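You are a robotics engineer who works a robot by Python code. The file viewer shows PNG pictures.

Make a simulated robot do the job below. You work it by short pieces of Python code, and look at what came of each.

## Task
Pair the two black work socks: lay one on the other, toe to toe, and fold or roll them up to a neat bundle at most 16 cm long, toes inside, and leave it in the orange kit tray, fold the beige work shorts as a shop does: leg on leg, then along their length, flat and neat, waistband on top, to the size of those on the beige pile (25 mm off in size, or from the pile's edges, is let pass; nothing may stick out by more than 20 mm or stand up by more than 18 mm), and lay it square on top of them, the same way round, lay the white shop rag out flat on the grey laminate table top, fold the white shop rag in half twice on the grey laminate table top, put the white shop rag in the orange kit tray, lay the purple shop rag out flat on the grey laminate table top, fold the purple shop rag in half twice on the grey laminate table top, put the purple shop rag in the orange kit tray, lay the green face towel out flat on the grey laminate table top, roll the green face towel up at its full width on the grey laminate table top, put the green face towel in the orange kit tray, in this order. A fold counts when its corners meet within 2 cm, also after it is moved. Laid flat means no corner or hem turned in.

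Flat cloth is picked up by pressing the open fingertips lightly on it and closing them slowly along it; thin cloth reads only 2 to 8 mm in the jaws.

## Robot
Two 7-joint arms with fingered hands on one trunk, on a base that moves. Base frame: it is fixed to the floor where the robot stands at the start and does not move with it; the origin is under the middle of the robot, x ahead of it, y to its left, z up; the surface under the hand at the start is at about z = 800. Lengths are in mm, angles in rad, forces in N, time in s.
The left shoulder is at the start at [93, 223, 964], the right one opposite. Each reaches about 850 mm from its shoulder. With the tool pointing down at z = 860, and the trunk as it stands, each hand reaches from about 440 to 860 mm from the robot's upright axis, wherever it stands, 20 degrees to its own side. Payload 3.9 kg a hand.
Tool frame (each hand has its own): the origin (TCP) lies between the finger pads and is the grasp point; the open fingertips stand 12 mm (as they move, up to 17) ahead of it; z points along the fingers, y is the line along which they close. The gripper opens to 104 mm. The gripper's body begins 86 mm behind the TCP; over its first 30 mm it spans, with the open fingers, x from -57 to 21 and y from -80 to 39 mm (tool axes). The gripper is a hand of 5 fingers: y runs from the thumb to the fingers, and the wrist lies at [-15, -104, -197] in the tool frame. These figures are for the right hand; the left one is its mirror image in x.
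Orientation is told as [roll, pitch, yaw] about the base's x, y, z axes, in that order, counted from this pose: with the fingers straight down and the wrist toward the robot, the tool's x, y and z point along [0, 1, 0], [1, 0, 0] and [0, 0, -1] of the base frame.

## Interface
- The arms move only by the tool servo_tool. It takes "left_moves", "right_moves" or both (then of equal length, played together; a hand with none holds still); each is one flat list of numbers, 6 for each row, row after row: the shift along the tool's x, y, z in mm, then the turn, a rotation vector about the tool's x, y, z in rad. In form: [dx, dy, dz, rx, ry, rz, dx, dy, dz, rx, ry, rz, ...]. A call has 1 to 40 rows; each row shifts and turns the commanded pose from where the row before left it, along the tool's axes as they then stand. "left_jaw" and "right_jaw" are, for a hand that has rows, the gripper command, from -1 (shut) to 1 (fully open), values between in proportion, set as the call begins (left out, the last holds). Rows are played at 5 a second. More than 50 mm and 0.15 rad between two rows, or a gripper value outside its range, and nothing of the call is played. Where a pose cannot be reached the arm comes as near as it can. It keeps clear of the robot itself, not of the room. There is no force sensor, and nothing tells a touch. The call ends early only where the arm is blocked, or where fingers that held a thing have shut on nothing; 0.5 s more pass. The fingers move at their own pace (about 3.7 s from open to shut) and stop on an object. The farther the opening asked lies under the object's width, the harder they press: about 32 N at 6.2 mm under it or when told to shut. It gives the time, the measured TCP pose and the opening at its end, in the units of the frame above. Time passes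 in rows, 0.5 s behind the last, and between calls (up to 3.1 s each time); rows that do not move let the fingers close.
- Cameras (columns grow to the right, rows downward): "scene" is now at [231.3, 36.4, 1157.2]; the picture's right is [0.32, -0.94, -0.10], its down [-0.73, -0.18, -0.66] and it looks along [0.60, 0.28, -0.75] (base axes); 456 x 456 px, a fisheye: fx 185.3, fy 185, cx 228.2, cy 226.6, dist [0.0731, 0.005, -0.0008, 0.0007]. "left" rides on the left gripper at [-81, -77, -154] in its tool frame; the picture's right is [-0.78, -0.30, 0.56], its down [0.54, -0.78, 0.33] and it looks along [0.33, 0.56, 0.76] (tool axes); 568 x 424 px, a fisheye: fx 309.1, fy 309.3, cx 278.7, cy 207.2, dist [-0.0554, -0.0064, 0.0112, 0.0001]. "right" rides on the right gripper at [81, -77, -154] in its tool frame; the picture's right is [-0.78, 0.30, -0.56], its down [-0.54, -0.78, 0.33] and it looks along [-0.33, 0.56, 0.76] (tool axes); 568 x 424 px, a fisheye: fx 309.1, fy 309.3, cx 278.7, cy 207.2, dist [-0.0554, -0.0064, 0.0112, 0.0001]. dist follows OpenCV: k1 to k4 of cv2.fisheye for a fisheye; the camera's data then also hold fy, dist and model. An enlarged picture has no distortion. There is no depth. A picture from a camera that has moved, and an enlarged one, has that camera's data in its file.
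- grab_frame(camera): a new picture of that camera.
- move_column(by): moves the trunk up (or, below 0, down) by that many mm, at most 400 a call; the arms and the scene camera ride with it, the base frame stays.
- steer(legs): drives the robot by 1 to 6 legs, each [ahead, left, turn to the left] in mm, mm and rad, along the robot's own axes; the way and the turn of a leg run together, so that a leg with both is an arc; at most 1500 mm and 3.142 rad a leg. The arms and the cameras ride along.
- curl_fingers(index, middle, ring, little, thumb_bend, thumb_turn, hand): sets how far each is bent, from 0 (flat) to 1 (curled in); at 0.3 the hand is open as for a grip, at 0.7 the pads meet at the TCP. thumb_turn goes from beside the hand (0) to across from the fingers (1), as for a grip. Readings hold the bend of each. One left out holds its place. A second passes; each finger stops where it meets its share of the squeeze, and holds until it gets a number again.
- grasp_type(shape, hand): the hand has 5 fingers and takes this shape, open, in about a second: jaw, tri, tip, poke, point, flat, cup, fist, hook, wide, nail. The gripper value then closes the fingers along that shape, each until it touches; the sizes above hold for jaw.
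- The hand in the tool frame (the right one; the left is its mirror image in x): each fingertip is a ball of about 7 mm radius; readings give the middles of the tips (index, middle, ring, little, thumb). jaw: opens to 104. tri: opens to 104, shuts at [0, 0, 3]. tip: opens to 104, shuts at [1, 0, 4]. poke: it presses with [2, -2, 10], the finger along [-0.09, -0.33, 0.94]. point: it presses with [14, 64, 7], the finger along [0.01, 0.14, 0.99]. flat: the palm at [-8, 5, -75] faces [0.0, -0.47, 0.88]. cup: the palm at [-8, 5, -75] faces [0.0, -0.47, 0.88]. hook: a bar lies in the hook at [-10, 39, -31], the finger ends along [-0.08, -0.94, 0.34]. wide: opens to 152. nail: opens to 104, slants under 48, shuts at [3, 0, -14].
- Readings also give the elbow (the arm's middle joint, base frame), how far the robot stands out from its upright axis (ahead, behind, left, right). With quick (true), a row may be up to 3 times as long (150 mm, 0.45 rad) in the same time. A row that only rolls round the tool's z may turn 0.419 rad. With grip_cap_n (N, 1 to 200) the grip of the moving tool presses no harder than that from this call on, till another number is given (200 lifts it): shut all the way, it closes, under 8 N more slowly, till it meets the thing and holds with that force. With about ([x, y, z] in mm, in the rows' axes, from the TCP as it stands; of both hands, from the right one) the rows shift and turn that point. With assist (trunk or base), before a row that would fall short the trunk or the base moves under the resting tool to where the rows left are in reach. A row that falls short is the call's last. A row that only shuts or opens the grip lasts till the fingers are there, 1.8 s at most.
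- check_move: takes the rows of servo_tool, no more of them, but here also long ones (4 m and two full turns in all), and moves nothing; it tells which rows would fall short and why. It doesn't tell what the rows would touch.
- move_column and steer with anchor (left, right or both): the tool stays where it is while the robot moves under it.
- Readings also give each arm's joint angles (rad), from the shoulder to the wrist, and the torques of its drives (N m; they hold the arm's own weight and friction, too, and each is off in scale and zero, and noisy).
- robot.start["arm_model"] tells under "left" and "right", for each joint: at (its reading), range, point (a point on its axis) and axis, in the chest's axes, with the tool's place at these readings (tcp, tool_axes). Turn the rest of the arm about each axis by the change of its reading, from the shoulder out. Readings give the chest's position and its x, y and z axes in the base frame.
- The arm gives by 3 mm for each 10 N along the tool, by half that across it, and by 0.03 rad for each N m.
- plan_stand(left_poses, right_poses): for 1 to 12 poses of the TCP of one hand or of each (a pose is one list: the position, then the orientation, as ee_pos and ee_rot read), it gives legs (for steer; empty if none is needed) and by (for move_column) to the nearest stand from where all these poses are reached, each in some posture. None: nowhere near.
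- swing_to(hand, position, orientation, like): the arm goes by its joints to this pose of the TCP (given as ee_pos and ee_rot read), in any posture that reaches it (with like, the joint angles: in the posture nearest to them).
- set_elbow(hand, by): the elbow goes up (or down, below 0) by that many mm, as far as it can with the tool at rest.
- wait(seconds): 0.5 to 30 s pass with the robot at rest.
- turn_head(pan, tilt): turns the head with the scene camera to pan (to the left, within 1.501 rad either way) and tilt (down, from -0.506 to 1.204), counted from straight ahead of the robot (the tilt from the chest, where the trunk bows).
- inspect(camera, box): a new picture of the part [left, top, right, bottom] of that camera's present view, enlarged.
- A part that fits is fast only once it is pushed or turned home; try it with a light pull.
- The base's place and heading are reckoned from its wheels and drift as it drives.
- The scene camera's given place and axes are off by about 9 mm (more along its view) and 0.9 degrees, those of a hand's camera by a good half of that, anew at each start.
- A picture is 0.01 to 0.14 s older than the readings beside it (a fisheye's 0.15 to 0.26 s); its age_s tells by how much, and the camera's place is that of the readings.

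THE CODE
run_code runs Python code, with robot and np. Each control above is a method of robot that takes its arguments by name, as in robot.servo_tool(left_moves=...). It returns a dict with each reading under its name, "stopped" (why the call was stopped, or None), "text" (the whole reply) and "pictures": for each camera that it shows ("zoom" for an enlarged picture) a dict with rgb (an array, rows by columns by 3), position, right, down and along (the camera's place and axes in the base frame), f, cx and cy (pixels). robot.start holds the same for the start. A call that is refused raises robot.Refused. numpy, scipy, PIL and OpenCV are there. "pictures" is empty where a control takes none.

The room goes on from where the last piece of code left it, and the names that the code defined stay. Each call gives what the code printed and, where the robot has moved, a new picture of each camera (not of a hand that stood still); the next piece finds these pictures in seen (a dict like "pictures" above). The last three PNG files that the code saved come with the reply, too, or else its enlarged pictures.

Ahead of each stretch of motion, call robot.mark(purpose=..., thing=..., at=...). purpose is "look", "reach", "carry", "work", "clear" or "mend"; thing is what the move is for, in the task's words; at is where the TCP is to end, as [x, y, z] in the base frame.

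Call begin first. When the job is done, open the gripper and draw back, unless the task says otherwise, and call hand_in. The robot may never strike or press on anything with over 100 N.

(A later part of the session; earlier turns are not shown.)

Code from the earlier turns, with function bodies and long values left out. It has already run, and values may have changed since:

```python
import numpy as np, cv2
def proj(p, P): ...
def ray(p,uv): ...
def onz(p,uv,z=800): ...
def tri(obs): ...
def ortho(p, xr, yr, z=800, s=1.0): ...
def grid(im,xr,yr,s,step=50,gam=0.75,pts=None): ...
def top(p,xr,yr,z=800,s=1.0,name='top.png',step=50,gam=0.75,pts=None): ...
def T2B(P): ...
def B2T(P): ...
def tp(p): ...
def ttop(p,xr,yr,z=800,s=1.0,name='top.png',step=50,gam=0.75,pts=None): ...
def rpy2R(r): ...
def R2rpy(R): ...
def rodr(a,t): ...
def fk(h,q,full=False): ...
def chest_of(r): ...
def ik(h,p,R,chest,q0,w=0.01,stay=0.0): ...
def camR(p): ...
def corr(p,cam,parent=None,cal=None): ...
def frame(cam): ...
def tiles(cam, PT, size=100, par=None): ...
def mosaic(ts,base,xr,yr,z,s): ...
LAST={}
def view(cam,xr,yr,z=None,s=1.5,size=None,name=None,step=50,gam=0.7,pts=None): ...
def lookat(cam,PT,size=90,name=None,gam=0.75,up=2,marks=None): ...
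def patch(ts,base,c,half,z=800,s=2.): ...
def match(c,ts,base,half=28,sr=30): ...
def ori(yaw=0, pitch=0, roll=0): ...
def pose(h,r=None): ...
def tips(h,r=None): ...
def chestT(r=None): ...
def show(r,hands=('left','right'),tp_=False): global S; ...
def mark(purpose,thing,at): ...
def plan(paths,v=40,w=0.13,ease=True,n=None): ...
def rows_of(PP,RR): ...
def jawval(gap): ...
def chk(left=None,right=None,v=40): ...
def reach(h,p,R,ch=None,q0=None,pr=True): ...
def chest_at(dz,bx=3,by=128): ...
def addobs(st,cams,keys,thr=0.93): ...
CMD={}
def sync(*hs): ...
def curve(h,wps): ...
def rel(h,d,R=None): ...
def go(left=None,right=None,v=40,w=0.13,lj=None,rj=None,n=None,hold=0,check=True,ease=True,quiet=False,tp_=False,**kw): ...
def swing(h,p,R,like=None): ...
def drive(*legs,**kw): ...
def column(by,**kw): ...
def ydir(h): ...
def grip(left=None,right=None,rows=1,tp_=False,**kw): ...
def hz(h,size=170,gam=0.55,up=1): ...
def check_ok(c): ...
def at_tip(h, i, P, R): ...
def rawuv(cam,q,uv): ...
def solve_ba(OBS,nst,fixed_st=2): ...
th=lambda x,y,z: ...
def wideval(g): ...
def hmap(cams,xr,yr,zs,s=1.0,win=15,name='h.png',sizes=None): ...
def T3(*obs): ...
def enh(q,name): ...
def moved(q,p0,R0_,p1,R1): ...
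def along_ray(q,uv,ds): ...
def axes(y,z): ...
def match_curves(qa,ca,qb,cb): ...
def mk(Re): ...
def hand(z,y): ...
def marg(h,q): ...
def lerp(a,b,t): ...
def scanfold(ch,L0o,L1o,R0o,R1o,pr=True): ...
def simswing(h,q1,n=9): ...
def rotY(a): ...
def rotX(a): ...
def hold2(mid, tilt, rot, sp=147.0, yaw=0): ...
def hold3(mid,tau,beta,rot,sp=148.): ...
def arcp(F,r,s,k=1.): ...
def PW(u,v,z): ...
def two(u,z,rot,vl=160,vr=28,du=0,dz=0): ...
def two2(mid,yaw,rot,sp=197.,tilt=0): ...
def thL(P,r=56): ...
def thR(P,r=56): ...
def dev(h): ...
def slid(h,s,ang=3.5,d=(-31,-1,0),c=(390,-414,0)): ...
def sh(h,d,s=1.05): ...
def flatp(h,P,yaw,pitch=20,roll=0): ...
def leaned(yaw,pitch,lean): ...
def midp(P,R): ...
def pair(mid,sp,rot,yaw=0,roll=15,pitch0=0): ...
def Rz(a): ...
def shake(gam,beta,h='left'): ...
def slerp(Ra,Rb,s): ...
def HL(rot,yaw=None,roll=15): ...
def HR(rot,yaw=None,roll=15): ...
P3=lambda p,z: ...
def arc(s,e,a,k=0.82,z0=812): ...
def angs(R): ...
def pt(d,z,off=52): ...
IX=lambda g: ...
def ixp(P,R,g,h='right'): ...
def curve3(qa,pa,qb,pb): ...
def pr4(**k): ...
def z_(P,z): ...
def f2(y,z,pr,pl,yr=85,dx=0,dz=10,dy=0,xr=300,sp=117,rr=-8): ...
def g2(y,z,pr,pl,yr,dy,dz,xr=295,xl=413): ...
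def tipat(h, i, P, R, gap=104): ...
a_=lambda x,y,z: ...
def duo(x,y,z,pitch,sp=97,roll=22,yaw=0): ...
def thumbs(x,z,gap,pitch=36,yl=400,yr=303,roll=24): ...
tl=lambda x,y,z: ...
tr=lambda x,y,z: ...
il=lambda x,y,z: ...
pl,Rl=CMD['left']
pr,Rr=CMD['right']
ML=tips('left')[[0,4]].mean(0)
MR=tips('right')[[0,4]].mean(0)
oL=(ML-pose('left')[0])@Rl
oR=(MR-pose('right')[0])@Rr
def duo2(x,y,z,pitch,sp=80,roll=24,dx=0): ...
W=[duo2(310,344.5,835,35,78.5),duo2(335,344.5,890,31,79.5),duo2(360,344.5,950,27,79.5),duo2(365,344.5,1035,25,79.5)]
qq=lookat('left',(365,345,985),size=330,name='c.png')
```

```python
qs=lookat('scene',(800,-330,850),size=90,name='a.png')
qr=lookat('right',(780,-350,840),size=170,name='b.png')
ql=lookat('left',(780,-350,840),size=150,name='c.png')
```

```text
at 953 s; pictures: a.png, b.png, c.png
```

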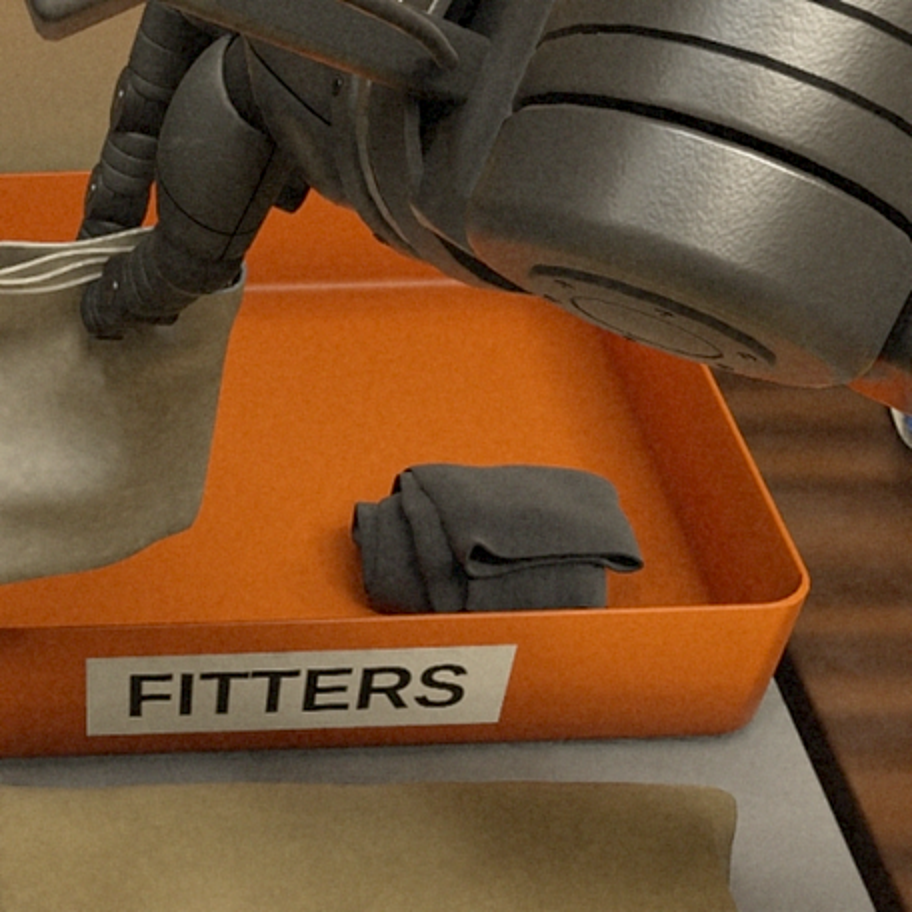

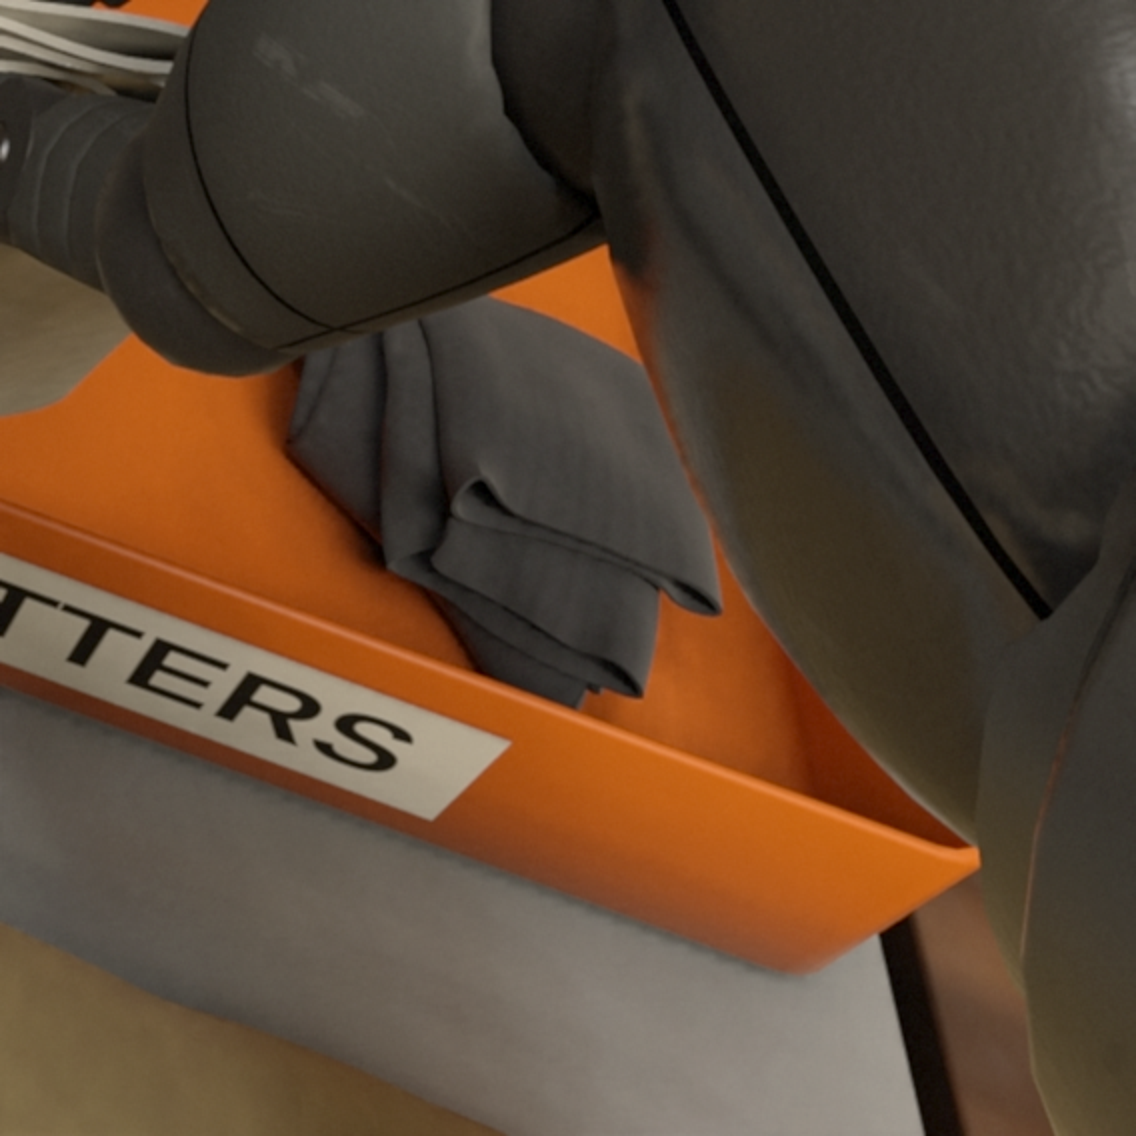

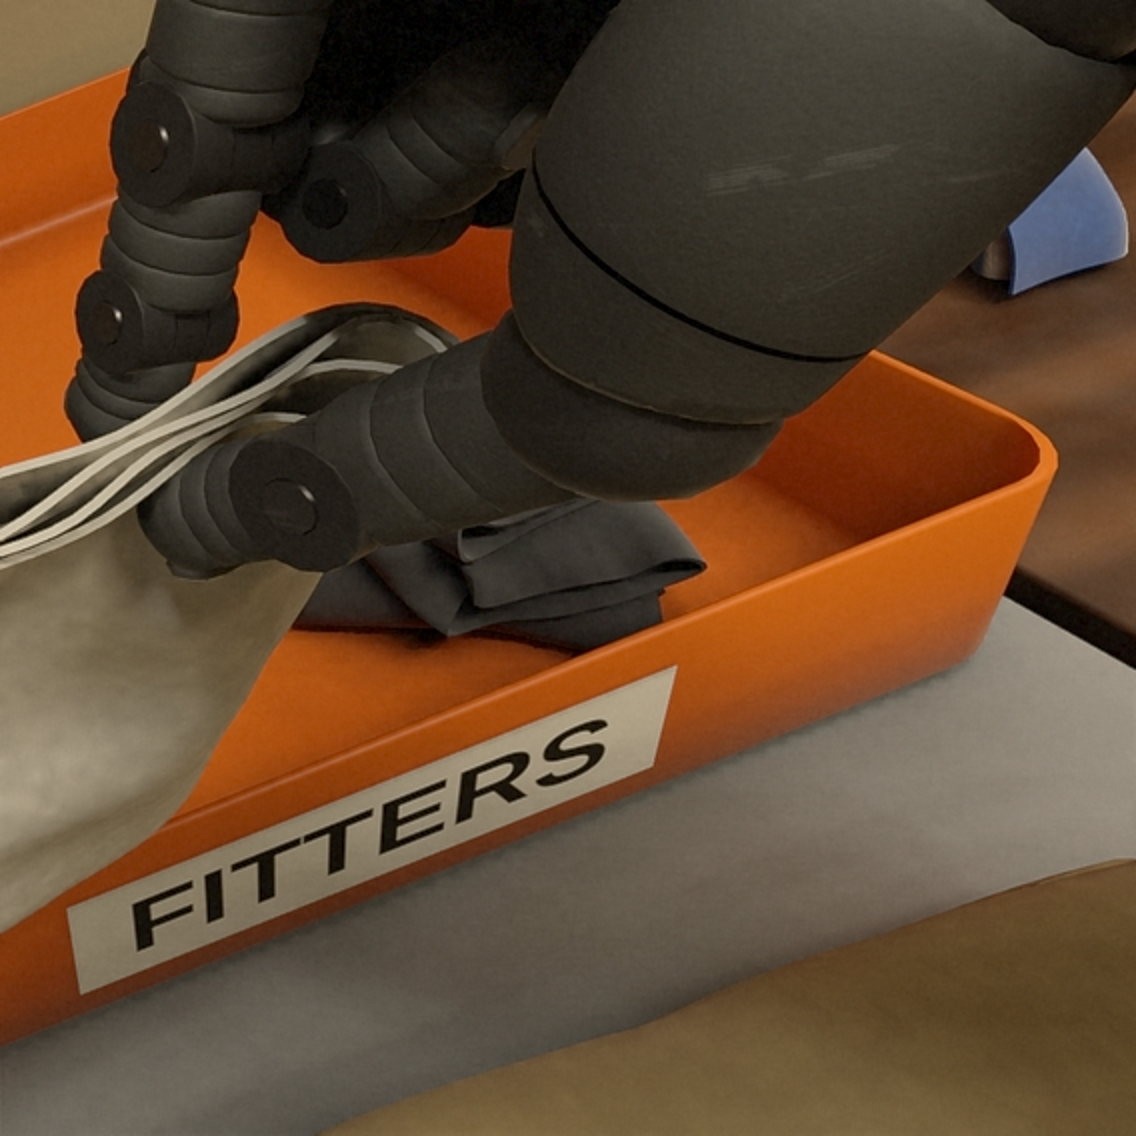

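```python
print('label TR',T3((qs,(517,645)),(qr,(511,742)),(ql,(678,665))))
print('label BR',T3((qs,(499,722)),(qr,(434,821)),(ql,(654,765))))
print('label TL',T3((qs,(86,659)),(ql,(67,908))))
print('sock cuff R',T3((qs,(642,568)),(qr,(720,612))))
print('sock cuff L',T3((qs,(478,545)),(qr,(478,478))))
print('sock lower R',T3((qr,(641,694)),(ql,(706,567))))
print('sock left', onz(qr,(288,443),815), onz(qs,(353,527),825), onz(qs,(410,466),845))
for uv in ((300,620),(600,610),(808,585),(720,385)): print(onz(qs,uv,872))
view('right',(600,1080),(-560,0),z=872,s=1.6,name='a.png',step=50)
```

```text
[ 700.1 -348.3  859.2] [0.4 0.9 0.6]
label TR [ 700.09 -348.33  859.2 ]
[ 700.2 -349.   819.5] [0.3 0.9 0.6]
label BR [ 700.19 -349.    819.48]
[ 700.8 -189.6  855.5] [0.1 0.1]
label TL [ 700.84 -189.57  855.52]
[ 750.2 -407.4  853.4] [0.7 0.7]
sock cuff R [ 750.17 -407.41  853.42]
[ 755.6 -342.6  861.2] [0. 0.]
sock cuff L [ 755.56 -342.61  861.23]
[ 733.2 -393.2  839.1] [0.2 0.2]
sock lower R [ 733.16 -393.22  839.13]
sock left [ 779.72 -310.15  815.  ] [ 814.4  -305.59  825.  ] [ 829.15 -329.14  845.  ]
[ 701.38 -267.14  872.  ]
[ 703.85 -376.21  872.  ]
[ 715.58 -454.98  872.  ]
[ 843.66 -456.27  872.  ]
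at 953 s; pictures: a.png
```

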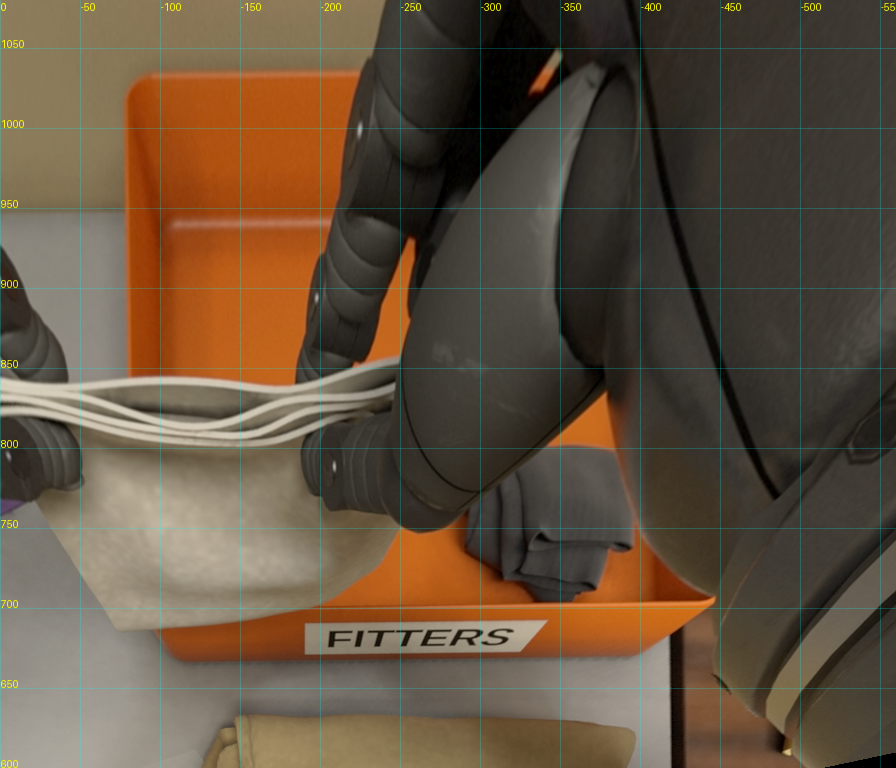

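```python
ML=tips('left')[[0,4]].mean(0); MR=tips('right')[[0,4]].mean(0)
oL=(ML-pose('left')[0])@pose('left')[1]; oR=(MR-pose('right')[0])@pose('right')[1]; print(oL,oR,ML,MR)
def duo3(x,y,z,pitch,rl=30,rr=18,sp=79):
    Rl=ori(0,pitch,-rl); Rr=ori(0,pitch,rr)
    return (np.array([x,y+sp/2,z])-Rl@oL,Rl),(np.array([x,y-sp/2,z])-Rr@oR,Rr)
Y=-220
WA=[duo3(760,-190,1032,27,26,22),duo3(880,Y+5,1005,30,29,19),duo3(945,Y,962,32)]
WB=[duo3(936,Y,927,30),duo3(905,Y,895,26),duo3(870,Y,862,21),duo3(838,Y,836,16),duo3(815,Y,823,13)]
W=WA+WB
print(chk(left=[w[0] for w in W],right=[w[1] for w in W])['text'])
ch=chest_at(100,99,-195)
for w in (WA[-1],WB[-1]): reach('left',*w[0],ch); reach('right',*w[1],ch)
```

```text
[ -1.85 -15.7    1.6 ] [  1.1  -11.65   2.5 ] [ 659.59 -118.05 1034.24] [ 656.24 -196.63 1034.41]
left hand would fall short: row 8, 9 (row 8: the arm is stretched; short by 7.0 mm and 0.0 rad; another posture of the arm reaches the last pose; with assist the robot looks for a place from which the rows are in reach)
left fingertips at the last pose, as now bent (base frame): [[835.0, 111.0, 828.0], [816.0, 145.0, 869.0], [809.0, 161.0, 866.0], [803.0, 173.0, 865.0], [819.0, 107.0, 819.0]]
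right fingertips at the last pose, as now bent (base frame): [[861.0, 40.0, 826.0], [860.0, 9.0, 877.0], [864.0, -9.0, 878.0], [867.0, -22.0, 879.0], [847.0, 32.0, 821.0]]
left [ 958. -178.  971.] [  0.  32. -30.] q [ 1.63 -0.1  -0.8   0.15  1.44 -0.36 -0.23] err 5.6 0.01 el [ 477.  -20. 1063.]
right [ 954. -261.  970.] [ 0. 32. 18.] q [ 1.61  0.08 -1.16  0.48  0.93 -0.43  0.53] err 0.1 0.0 el [ 480. -427. 1051.]
left [ 830. -178.  827.] [  0.  13. -30.] q [ 1.28  0.31 -1.11  1.09  0.81 -0.66  0.91] err 0.0 0.0 el [444. 108. 951.]
right [ 826. -261.  828.] [ 0. 13. 18.] q [ 1.29  0.36 -1.11  1.18  0.67 -0.85  0.92] err 0.0 0.0 el [ 442. -518.  957.]
at 953 s; pictures: scene
```

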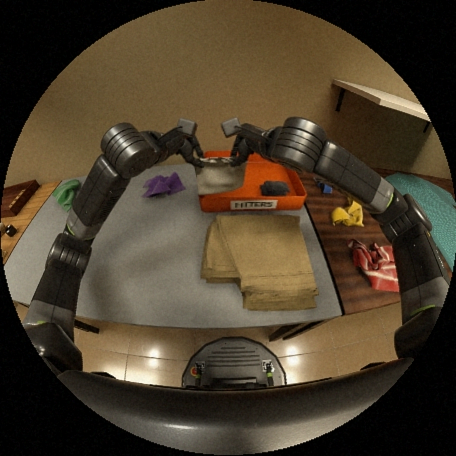

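```python
WA=[duo3(760,-188,1034,30,25,23),duo3(875,Y+4,1008,37,26,22),duo3(936,Y,958,42,26,22)]
WB=[duo3(930,Y,925,39,27,21),duo3(903,Y,894,32,28,20),duo3(870,Y,862,24,29,19),duo3(838,Y,836,17),duo3(815,Y,823,13)]
W=WA+WB
print(chk(left=[w[0] for w in W],right=[w[1] for w in W])['text'][:200])
mark('carry','white shop rag',WB[-1][1][0])
go(left=[w[0] for w in WA],right=[w[1] for w in WA],n=14,hold=4)
print(tips('left')[[0,4]],tips('right')[[0,4]])
ql=lookat('left',(930,-230,870),size=300,name='c.png')
qs=lookat('scene',(900,-230,870),size=100,name='a.png')
```

```text
every row is in reach
left fingertips at the last pose, as now bent (base frame): [[835.0, 111.0, 828.0], [816.0, 145.0, 869.0], [809.0, 161.0, 866.0], [803.0, 173.0, 865.0], [819.0, 107.0, 819.0]]
ri
t 957.1 stopped None baseT [ 100. -195.] 0.001
  left [ 949.1 -178.4  969. ] ypr [  0.2  42.  -26. ] gap 9.5 q [ 1.45  0.02 -0.91  0.53  0.73 -0.22  0.49] el [ 468.   22. 1015.]
  right [ 943.1 -260.5  967.3] ypr [ 0.2 42.1 22. ] gap 0.2 q [ 1.47  0.22 -1.16  0.75  0.52 -0.27  0.93] el [ 465. -470. 1018.]
[[ 945.44 -180.86  965.94]
 [ 933.85 -179.05  953.25]] [[ 941.04 -257.42  964.64]
 [ 930.57 -259.41  952.66]]
at 958 s; pictures: scene, right, left, c.png, a.png
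```

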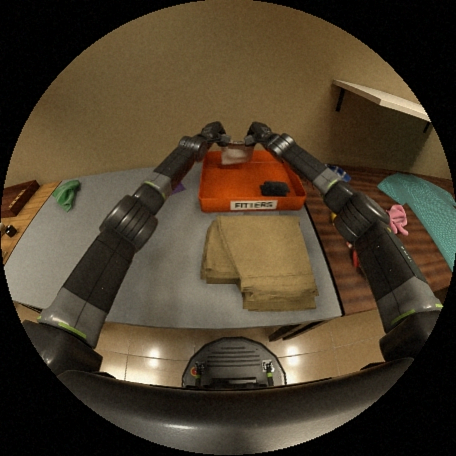

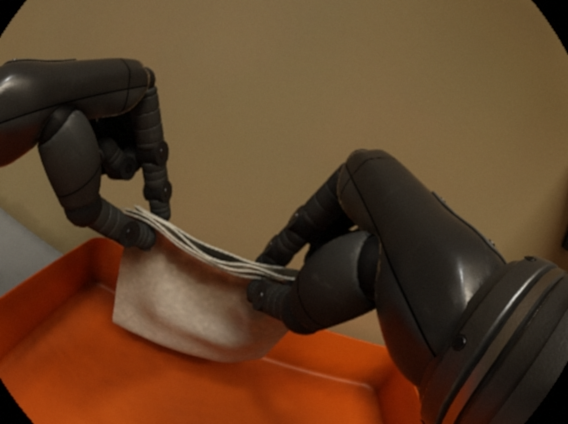

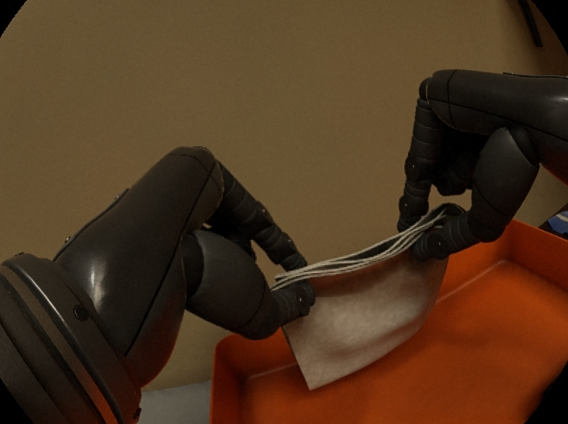

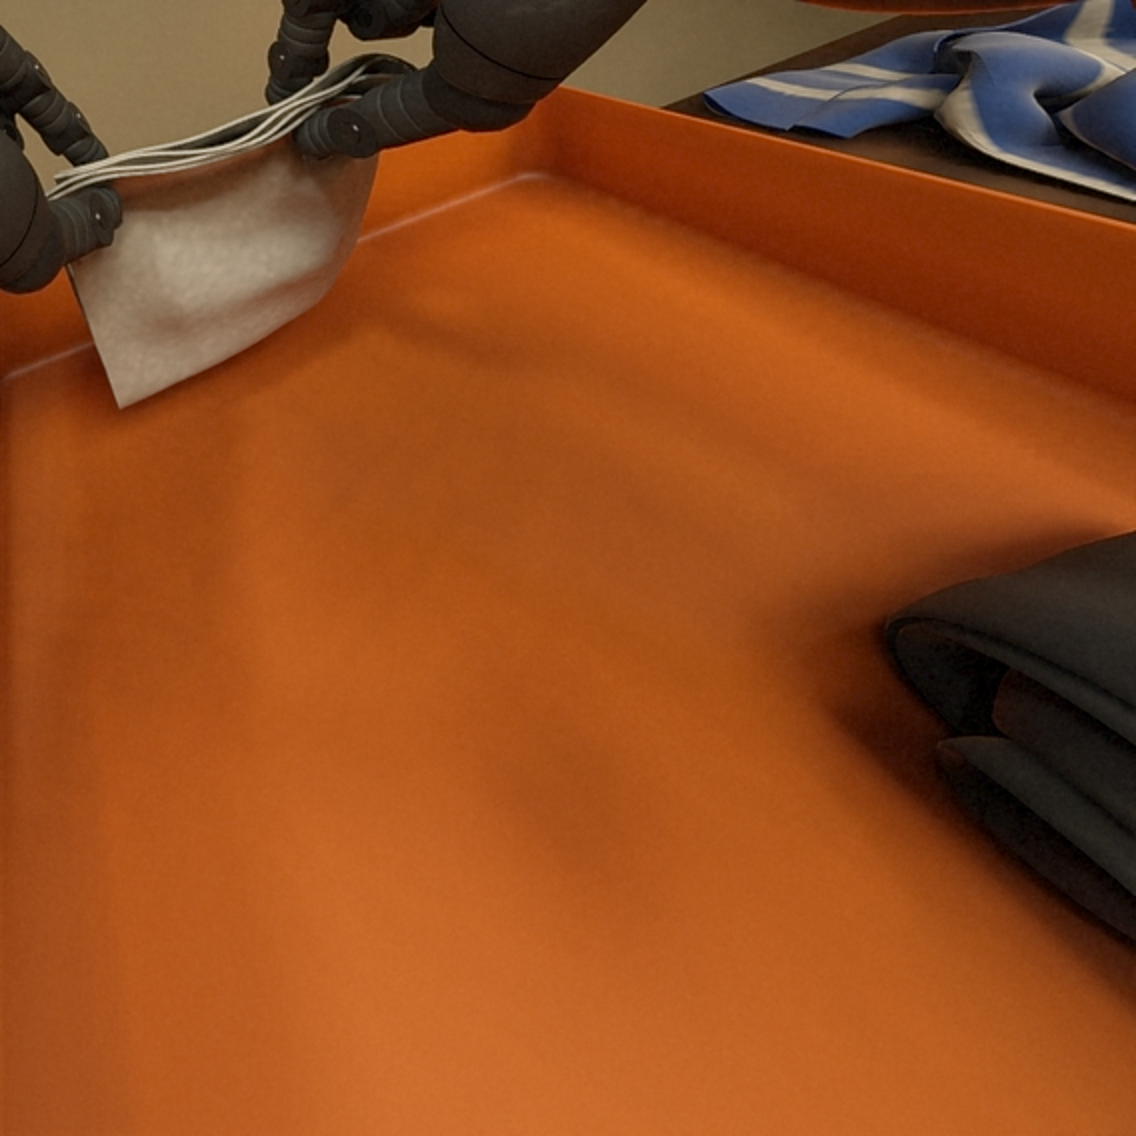

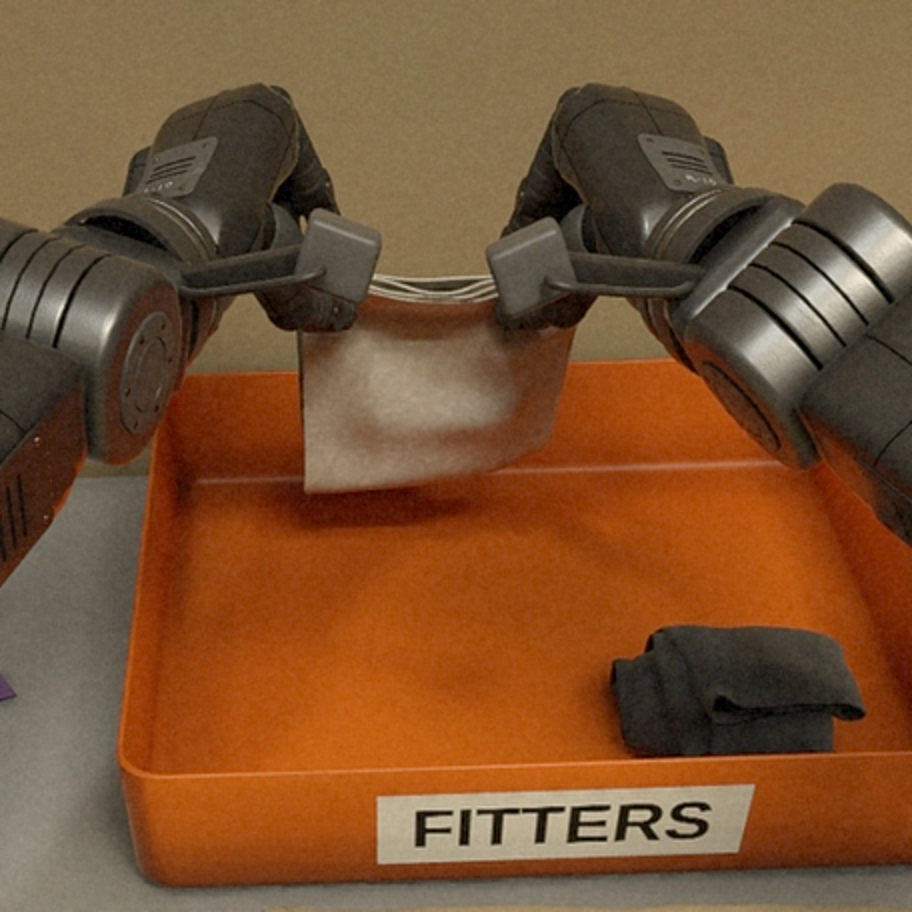

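```python
go(left=[w[0] for w in WB[:-1]],right=[w[1] for w in WB[:-1]],n=11,hold=2)
print(tips('left')[[0,4]],tips('right')[[0,4]])
ql=lookat('left',(860,-250,820),size=260,name='c.png')
qr=lookat('right',(860,-200,820),size=260,name='b.png')
qs=lookat('scene',(850,-230,850),size=100,name='a.png')
```

```text
t 961.2 stopped None baseT [ 100. -195.] 0.001
  left [ 852.8 -178.2  841.2] ypr [ -0.2  16.9 -30.1] gap 9.6 q [ 1.23  0.21 -0.96  0.98  0.77 -0.63  0.74] el [441.  85. 947.]
  right [ 847.9 -260.1  842. ] ypr [ 0.3 17.1 18.1] gap 0.1 q [ 1.37  0.37 -1.26  1.11  0.71 -0.71  0.98] el [ 447. -515.  987.]
[[ 848.07 -180.64  840.16]
 [ 832.24 -178.87  833.46]] [[ 844.95 -257.09  840.26]
 [ 830.36 -259.23  833.97]]
at 961 s; pictures: scene, right, left, c.png, b.png, a.png
```

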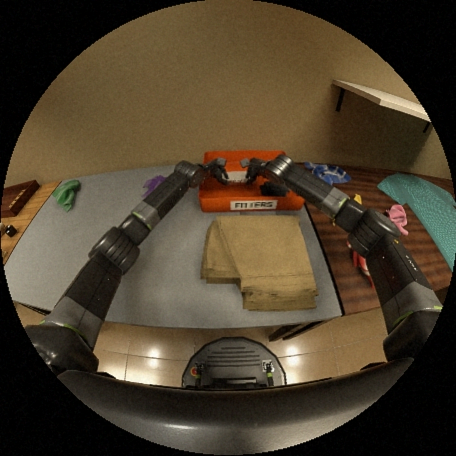

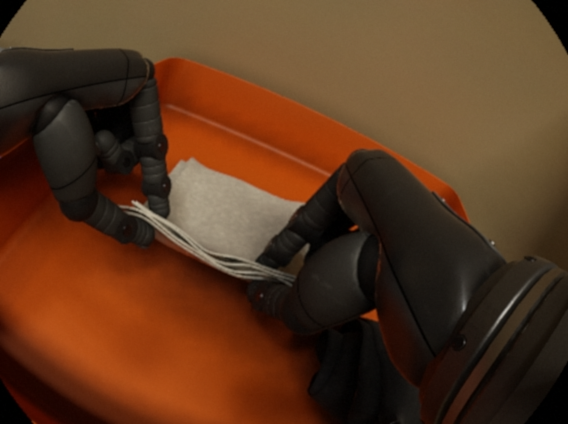

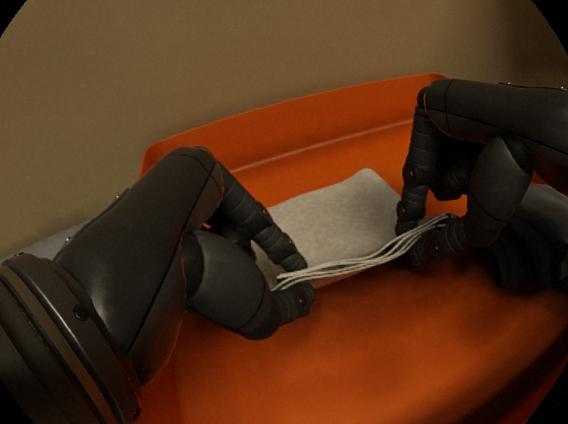

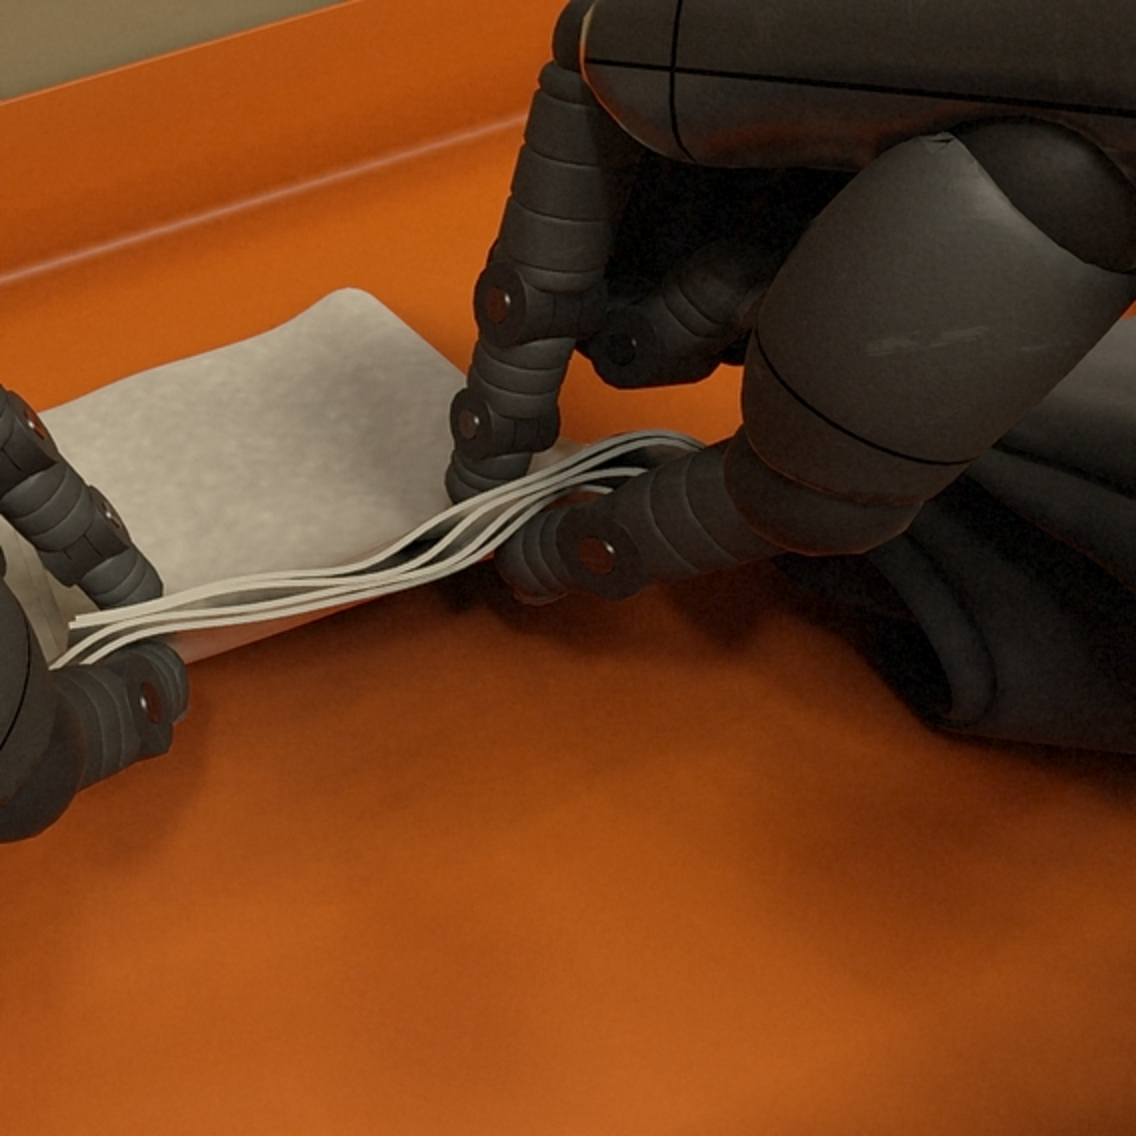

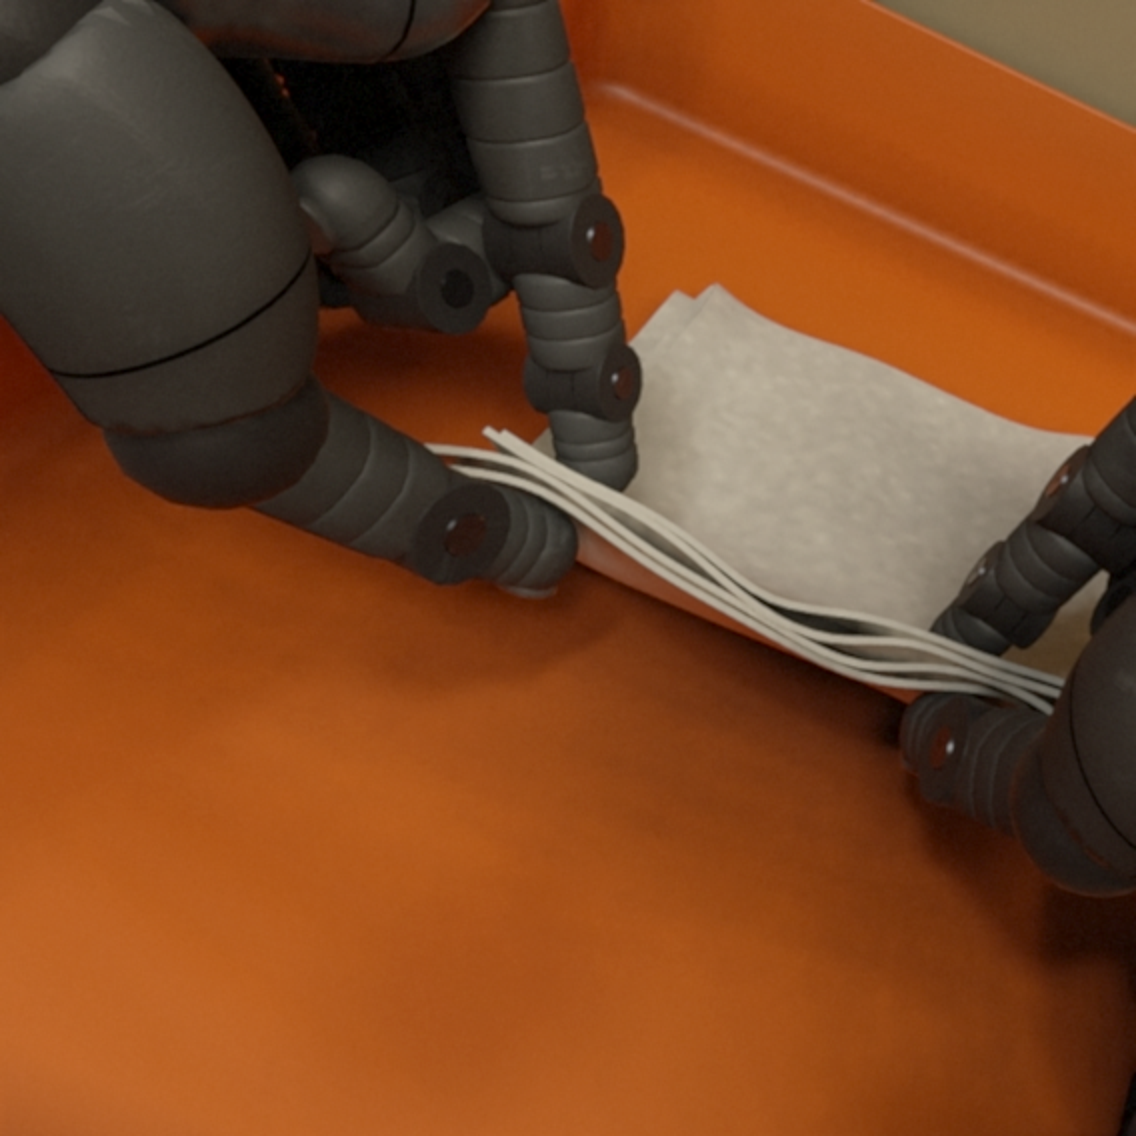

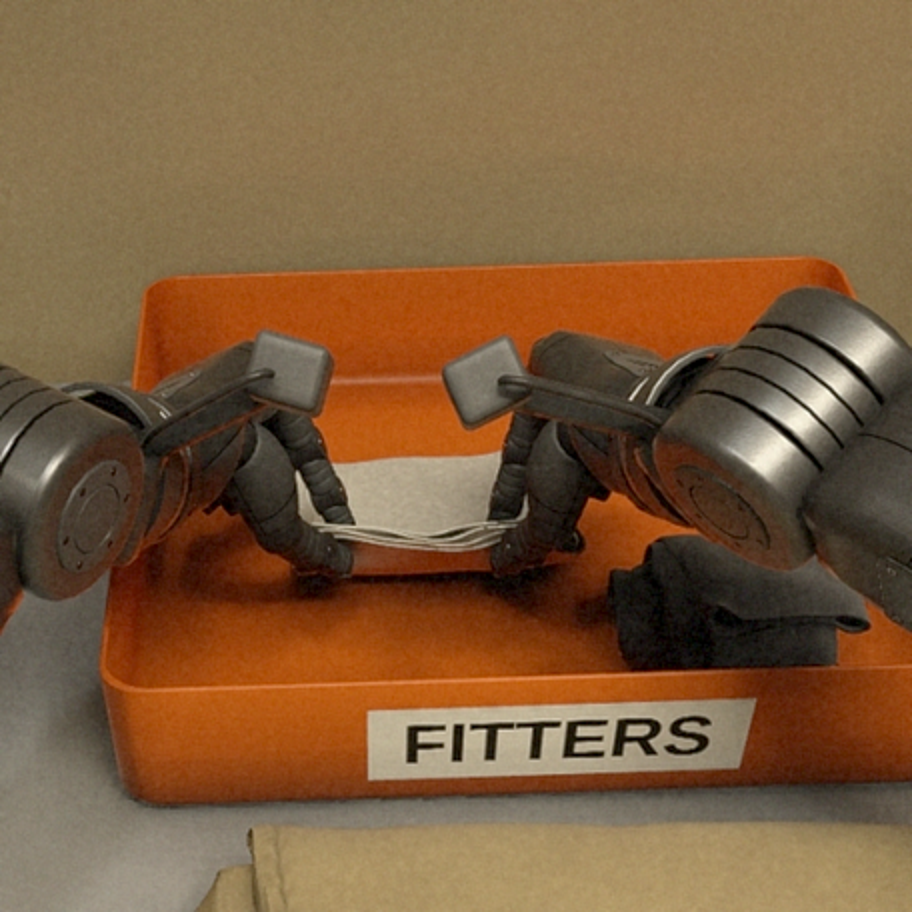

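```python
w=duo3(817,Y,821,16)
go(left=[w[0]],right=[w[1]],n=4,hold=2)
print(tips('left')[[0,4]],tips('right')[[0,4]])
ql=lookat('left',(830,-260,820),size=260,name='c.png')
qr=lookat('right',(830,-170,820),size=260,name='b.png')
qs=lookat('scene',(820,-230,850),size=100,name='a.png')
```

```text
t 962.6 stopped None baseT [ 100. -195.] 0.001
  left [ 831.2 -178.   826.3] ypr [ -0.1  15.8 -30.1] gap 9.6 q [ 1.17  0.25 -0.95  1.09  0.7  -0.67  0.82] el [430.  99. 930.]
  right [ 827.4 -260.1  827.1] ypr [ 0.2 16.1 18.1] gap 0.1 q [ 1.33  0.41 -1.25  1.21  0.65 -0.74  1.04] el [ 438. -527.  976.]
[[ 826.51 -180.47  825.35]
 [ 810.56 -178.71  818.95]] [[ 824.49 -257.1   825.41]
 [ 809.79 -259.22  819.37]]
at 963 s; pictures: scene, right, left, c.png, b.png, a.png
```

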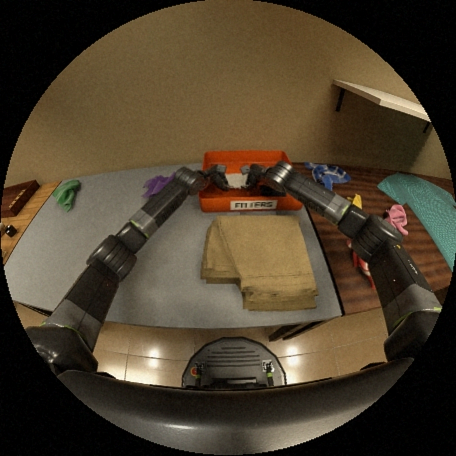

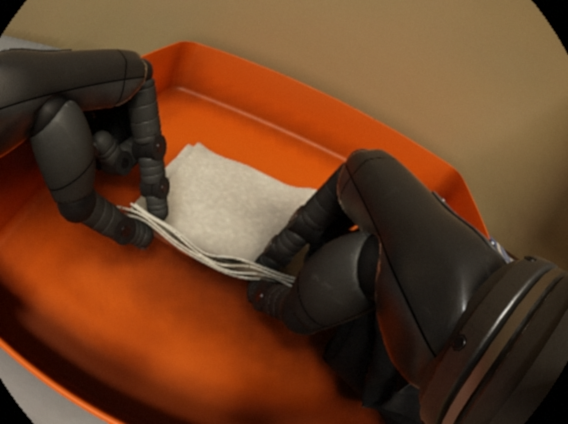

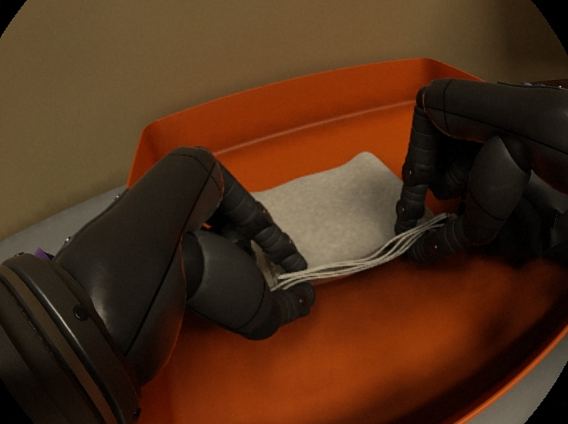

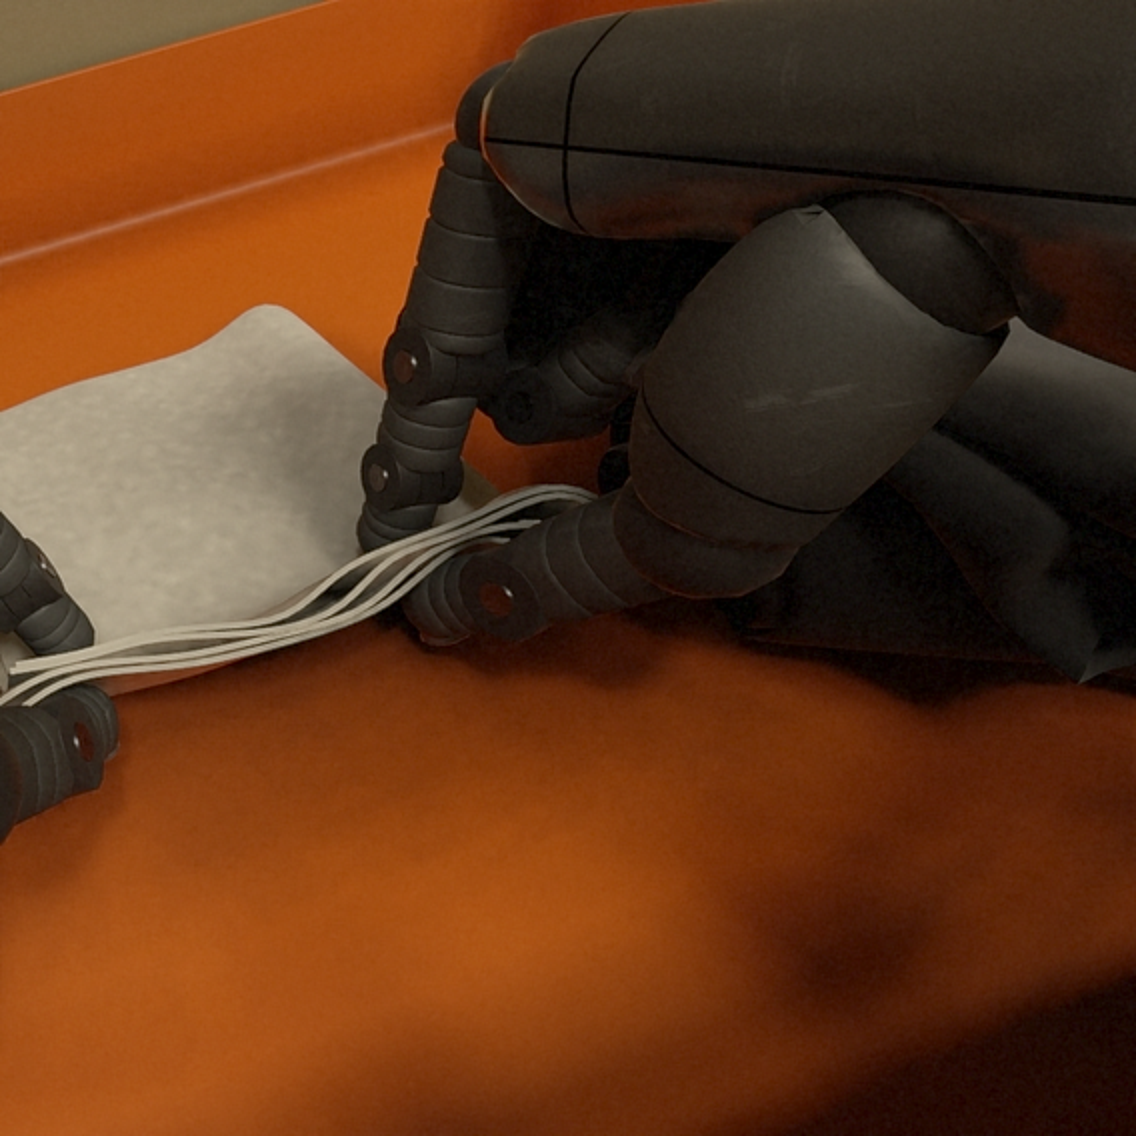

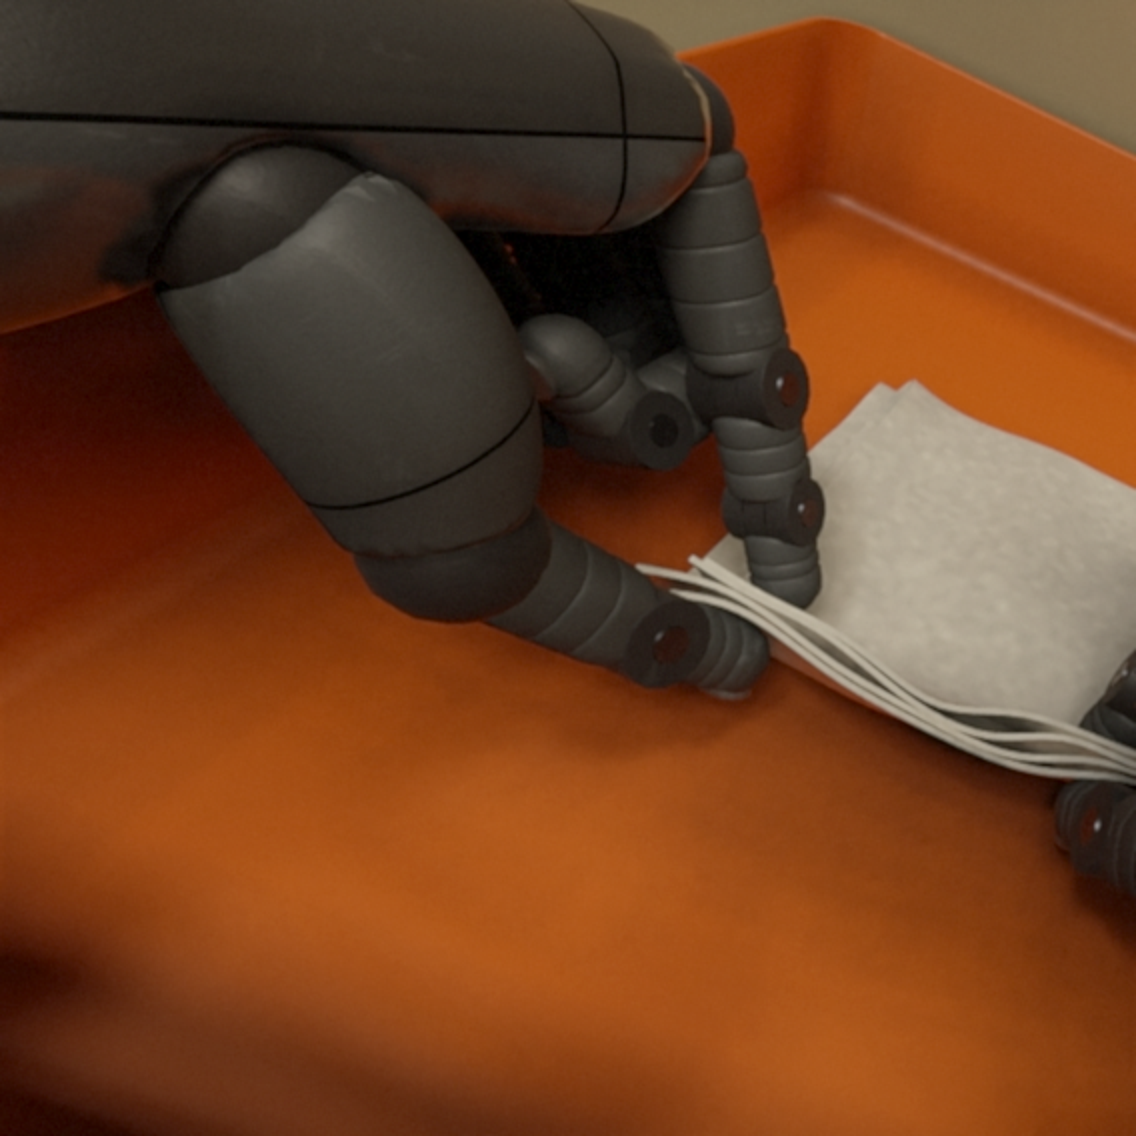

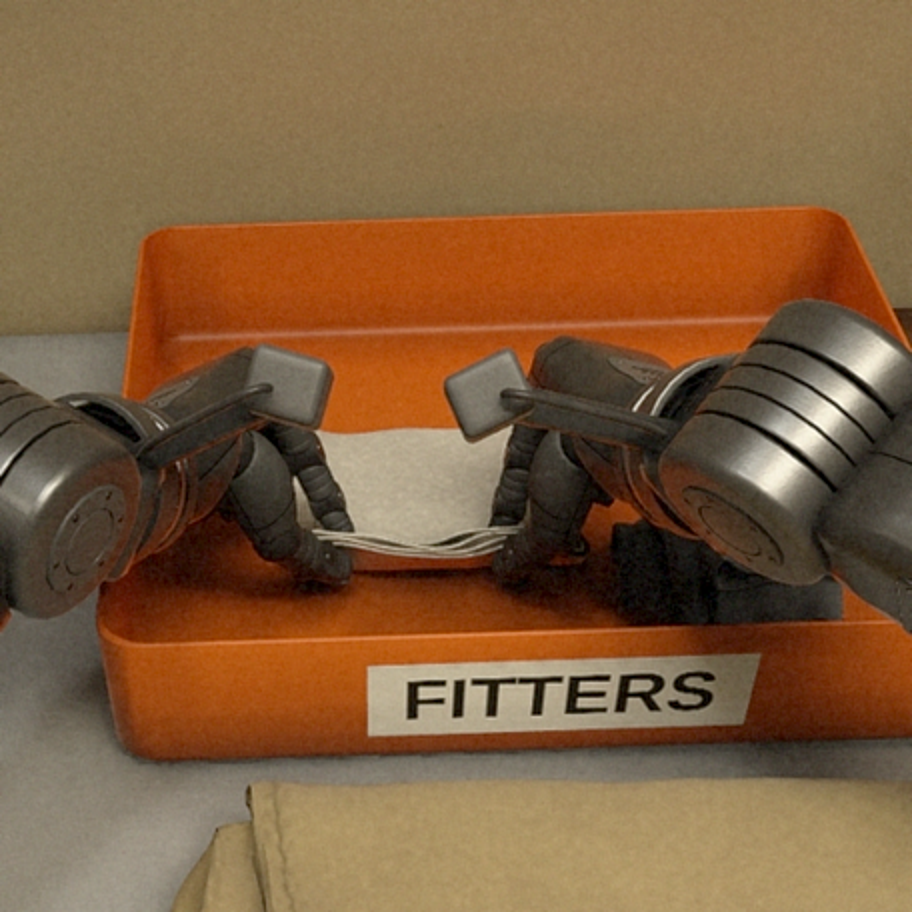

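```python
pl,Rl=CMD['left']; pr,Rr=CMD['right']
mark('clear','white shop rag',pr+np.array([-18,0,50]))
grip(left=jawval(42),right=jawval(42),rows=5)
print(tips('left')[[0,4]],tips('right')[[0,4]])
D1=[np.array([-10,0,1]),np.array([-20,0,6]),np.array([-24,0,25])]
go(left=[(pl+d,Rl) for d in D1],right=[(pr+d,Rr) for d in D1],n=7,hold=3)
print(tips('left')[[0,4]],tips('right')[[0,4]])
ql=lookat('left',(840,-220,810),size=260,name='c.png')
qr=lookat('right',(840,-190,810),size=260,name='b.png')
```

```text
t 964.5 stopped None baseT [ 100. -195.] 0.001
  left [ 831.1 -178.   826.2] ypr [ -0.1  15.8 -30.1] gap 40.3 q [ 1.17  0.25 -0.95  1.09  0.7  -0.66  0.82] el [431.  99. 930.]
  right [ 827.5 -260.   827.1] ypr [ 0.3 16.1 18.1] gap 41.5 q [ 1.33  0.41 -1.25  1.21  0.65 -0.74  1.04] el [ 438. -527.  976.]
[[ 858.87 -180.23  831.4 ]
 [ 803.92 -179.04  815.9 ]] [[ 855.19 -258.14  831.31]
 [ 799.92 -259.42  816.54]]
t 966.6 stopped None baseT [ 100. -195.] 0.001
  left [ 807.1 -178.5  850.8] ypr [ -0.1  15.8 -30.1] gap 40.3 q [ 1.15  0.31 -0.93  1.27  0.64 -0.78  0.91] el [423. 116. 926.]
  right [ 803.7 -260.3  851.8] ypr [ 0.3 16.1 18.1] gap 41.5 q [ 1.35  0.48 -1.25  1.37  0.64 -0.84  1.1 ] el [ 433. -547.  983.]
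[[ 834.85 -180.75  856.  ]
 [ 779.89 -179.55  840.5 ]] [[ 831.36 -258.41  856.01]
 [ 776.1  -259.68  841.24]]
at 967 s; pictures: scene, right, left, c.png, b.png
```

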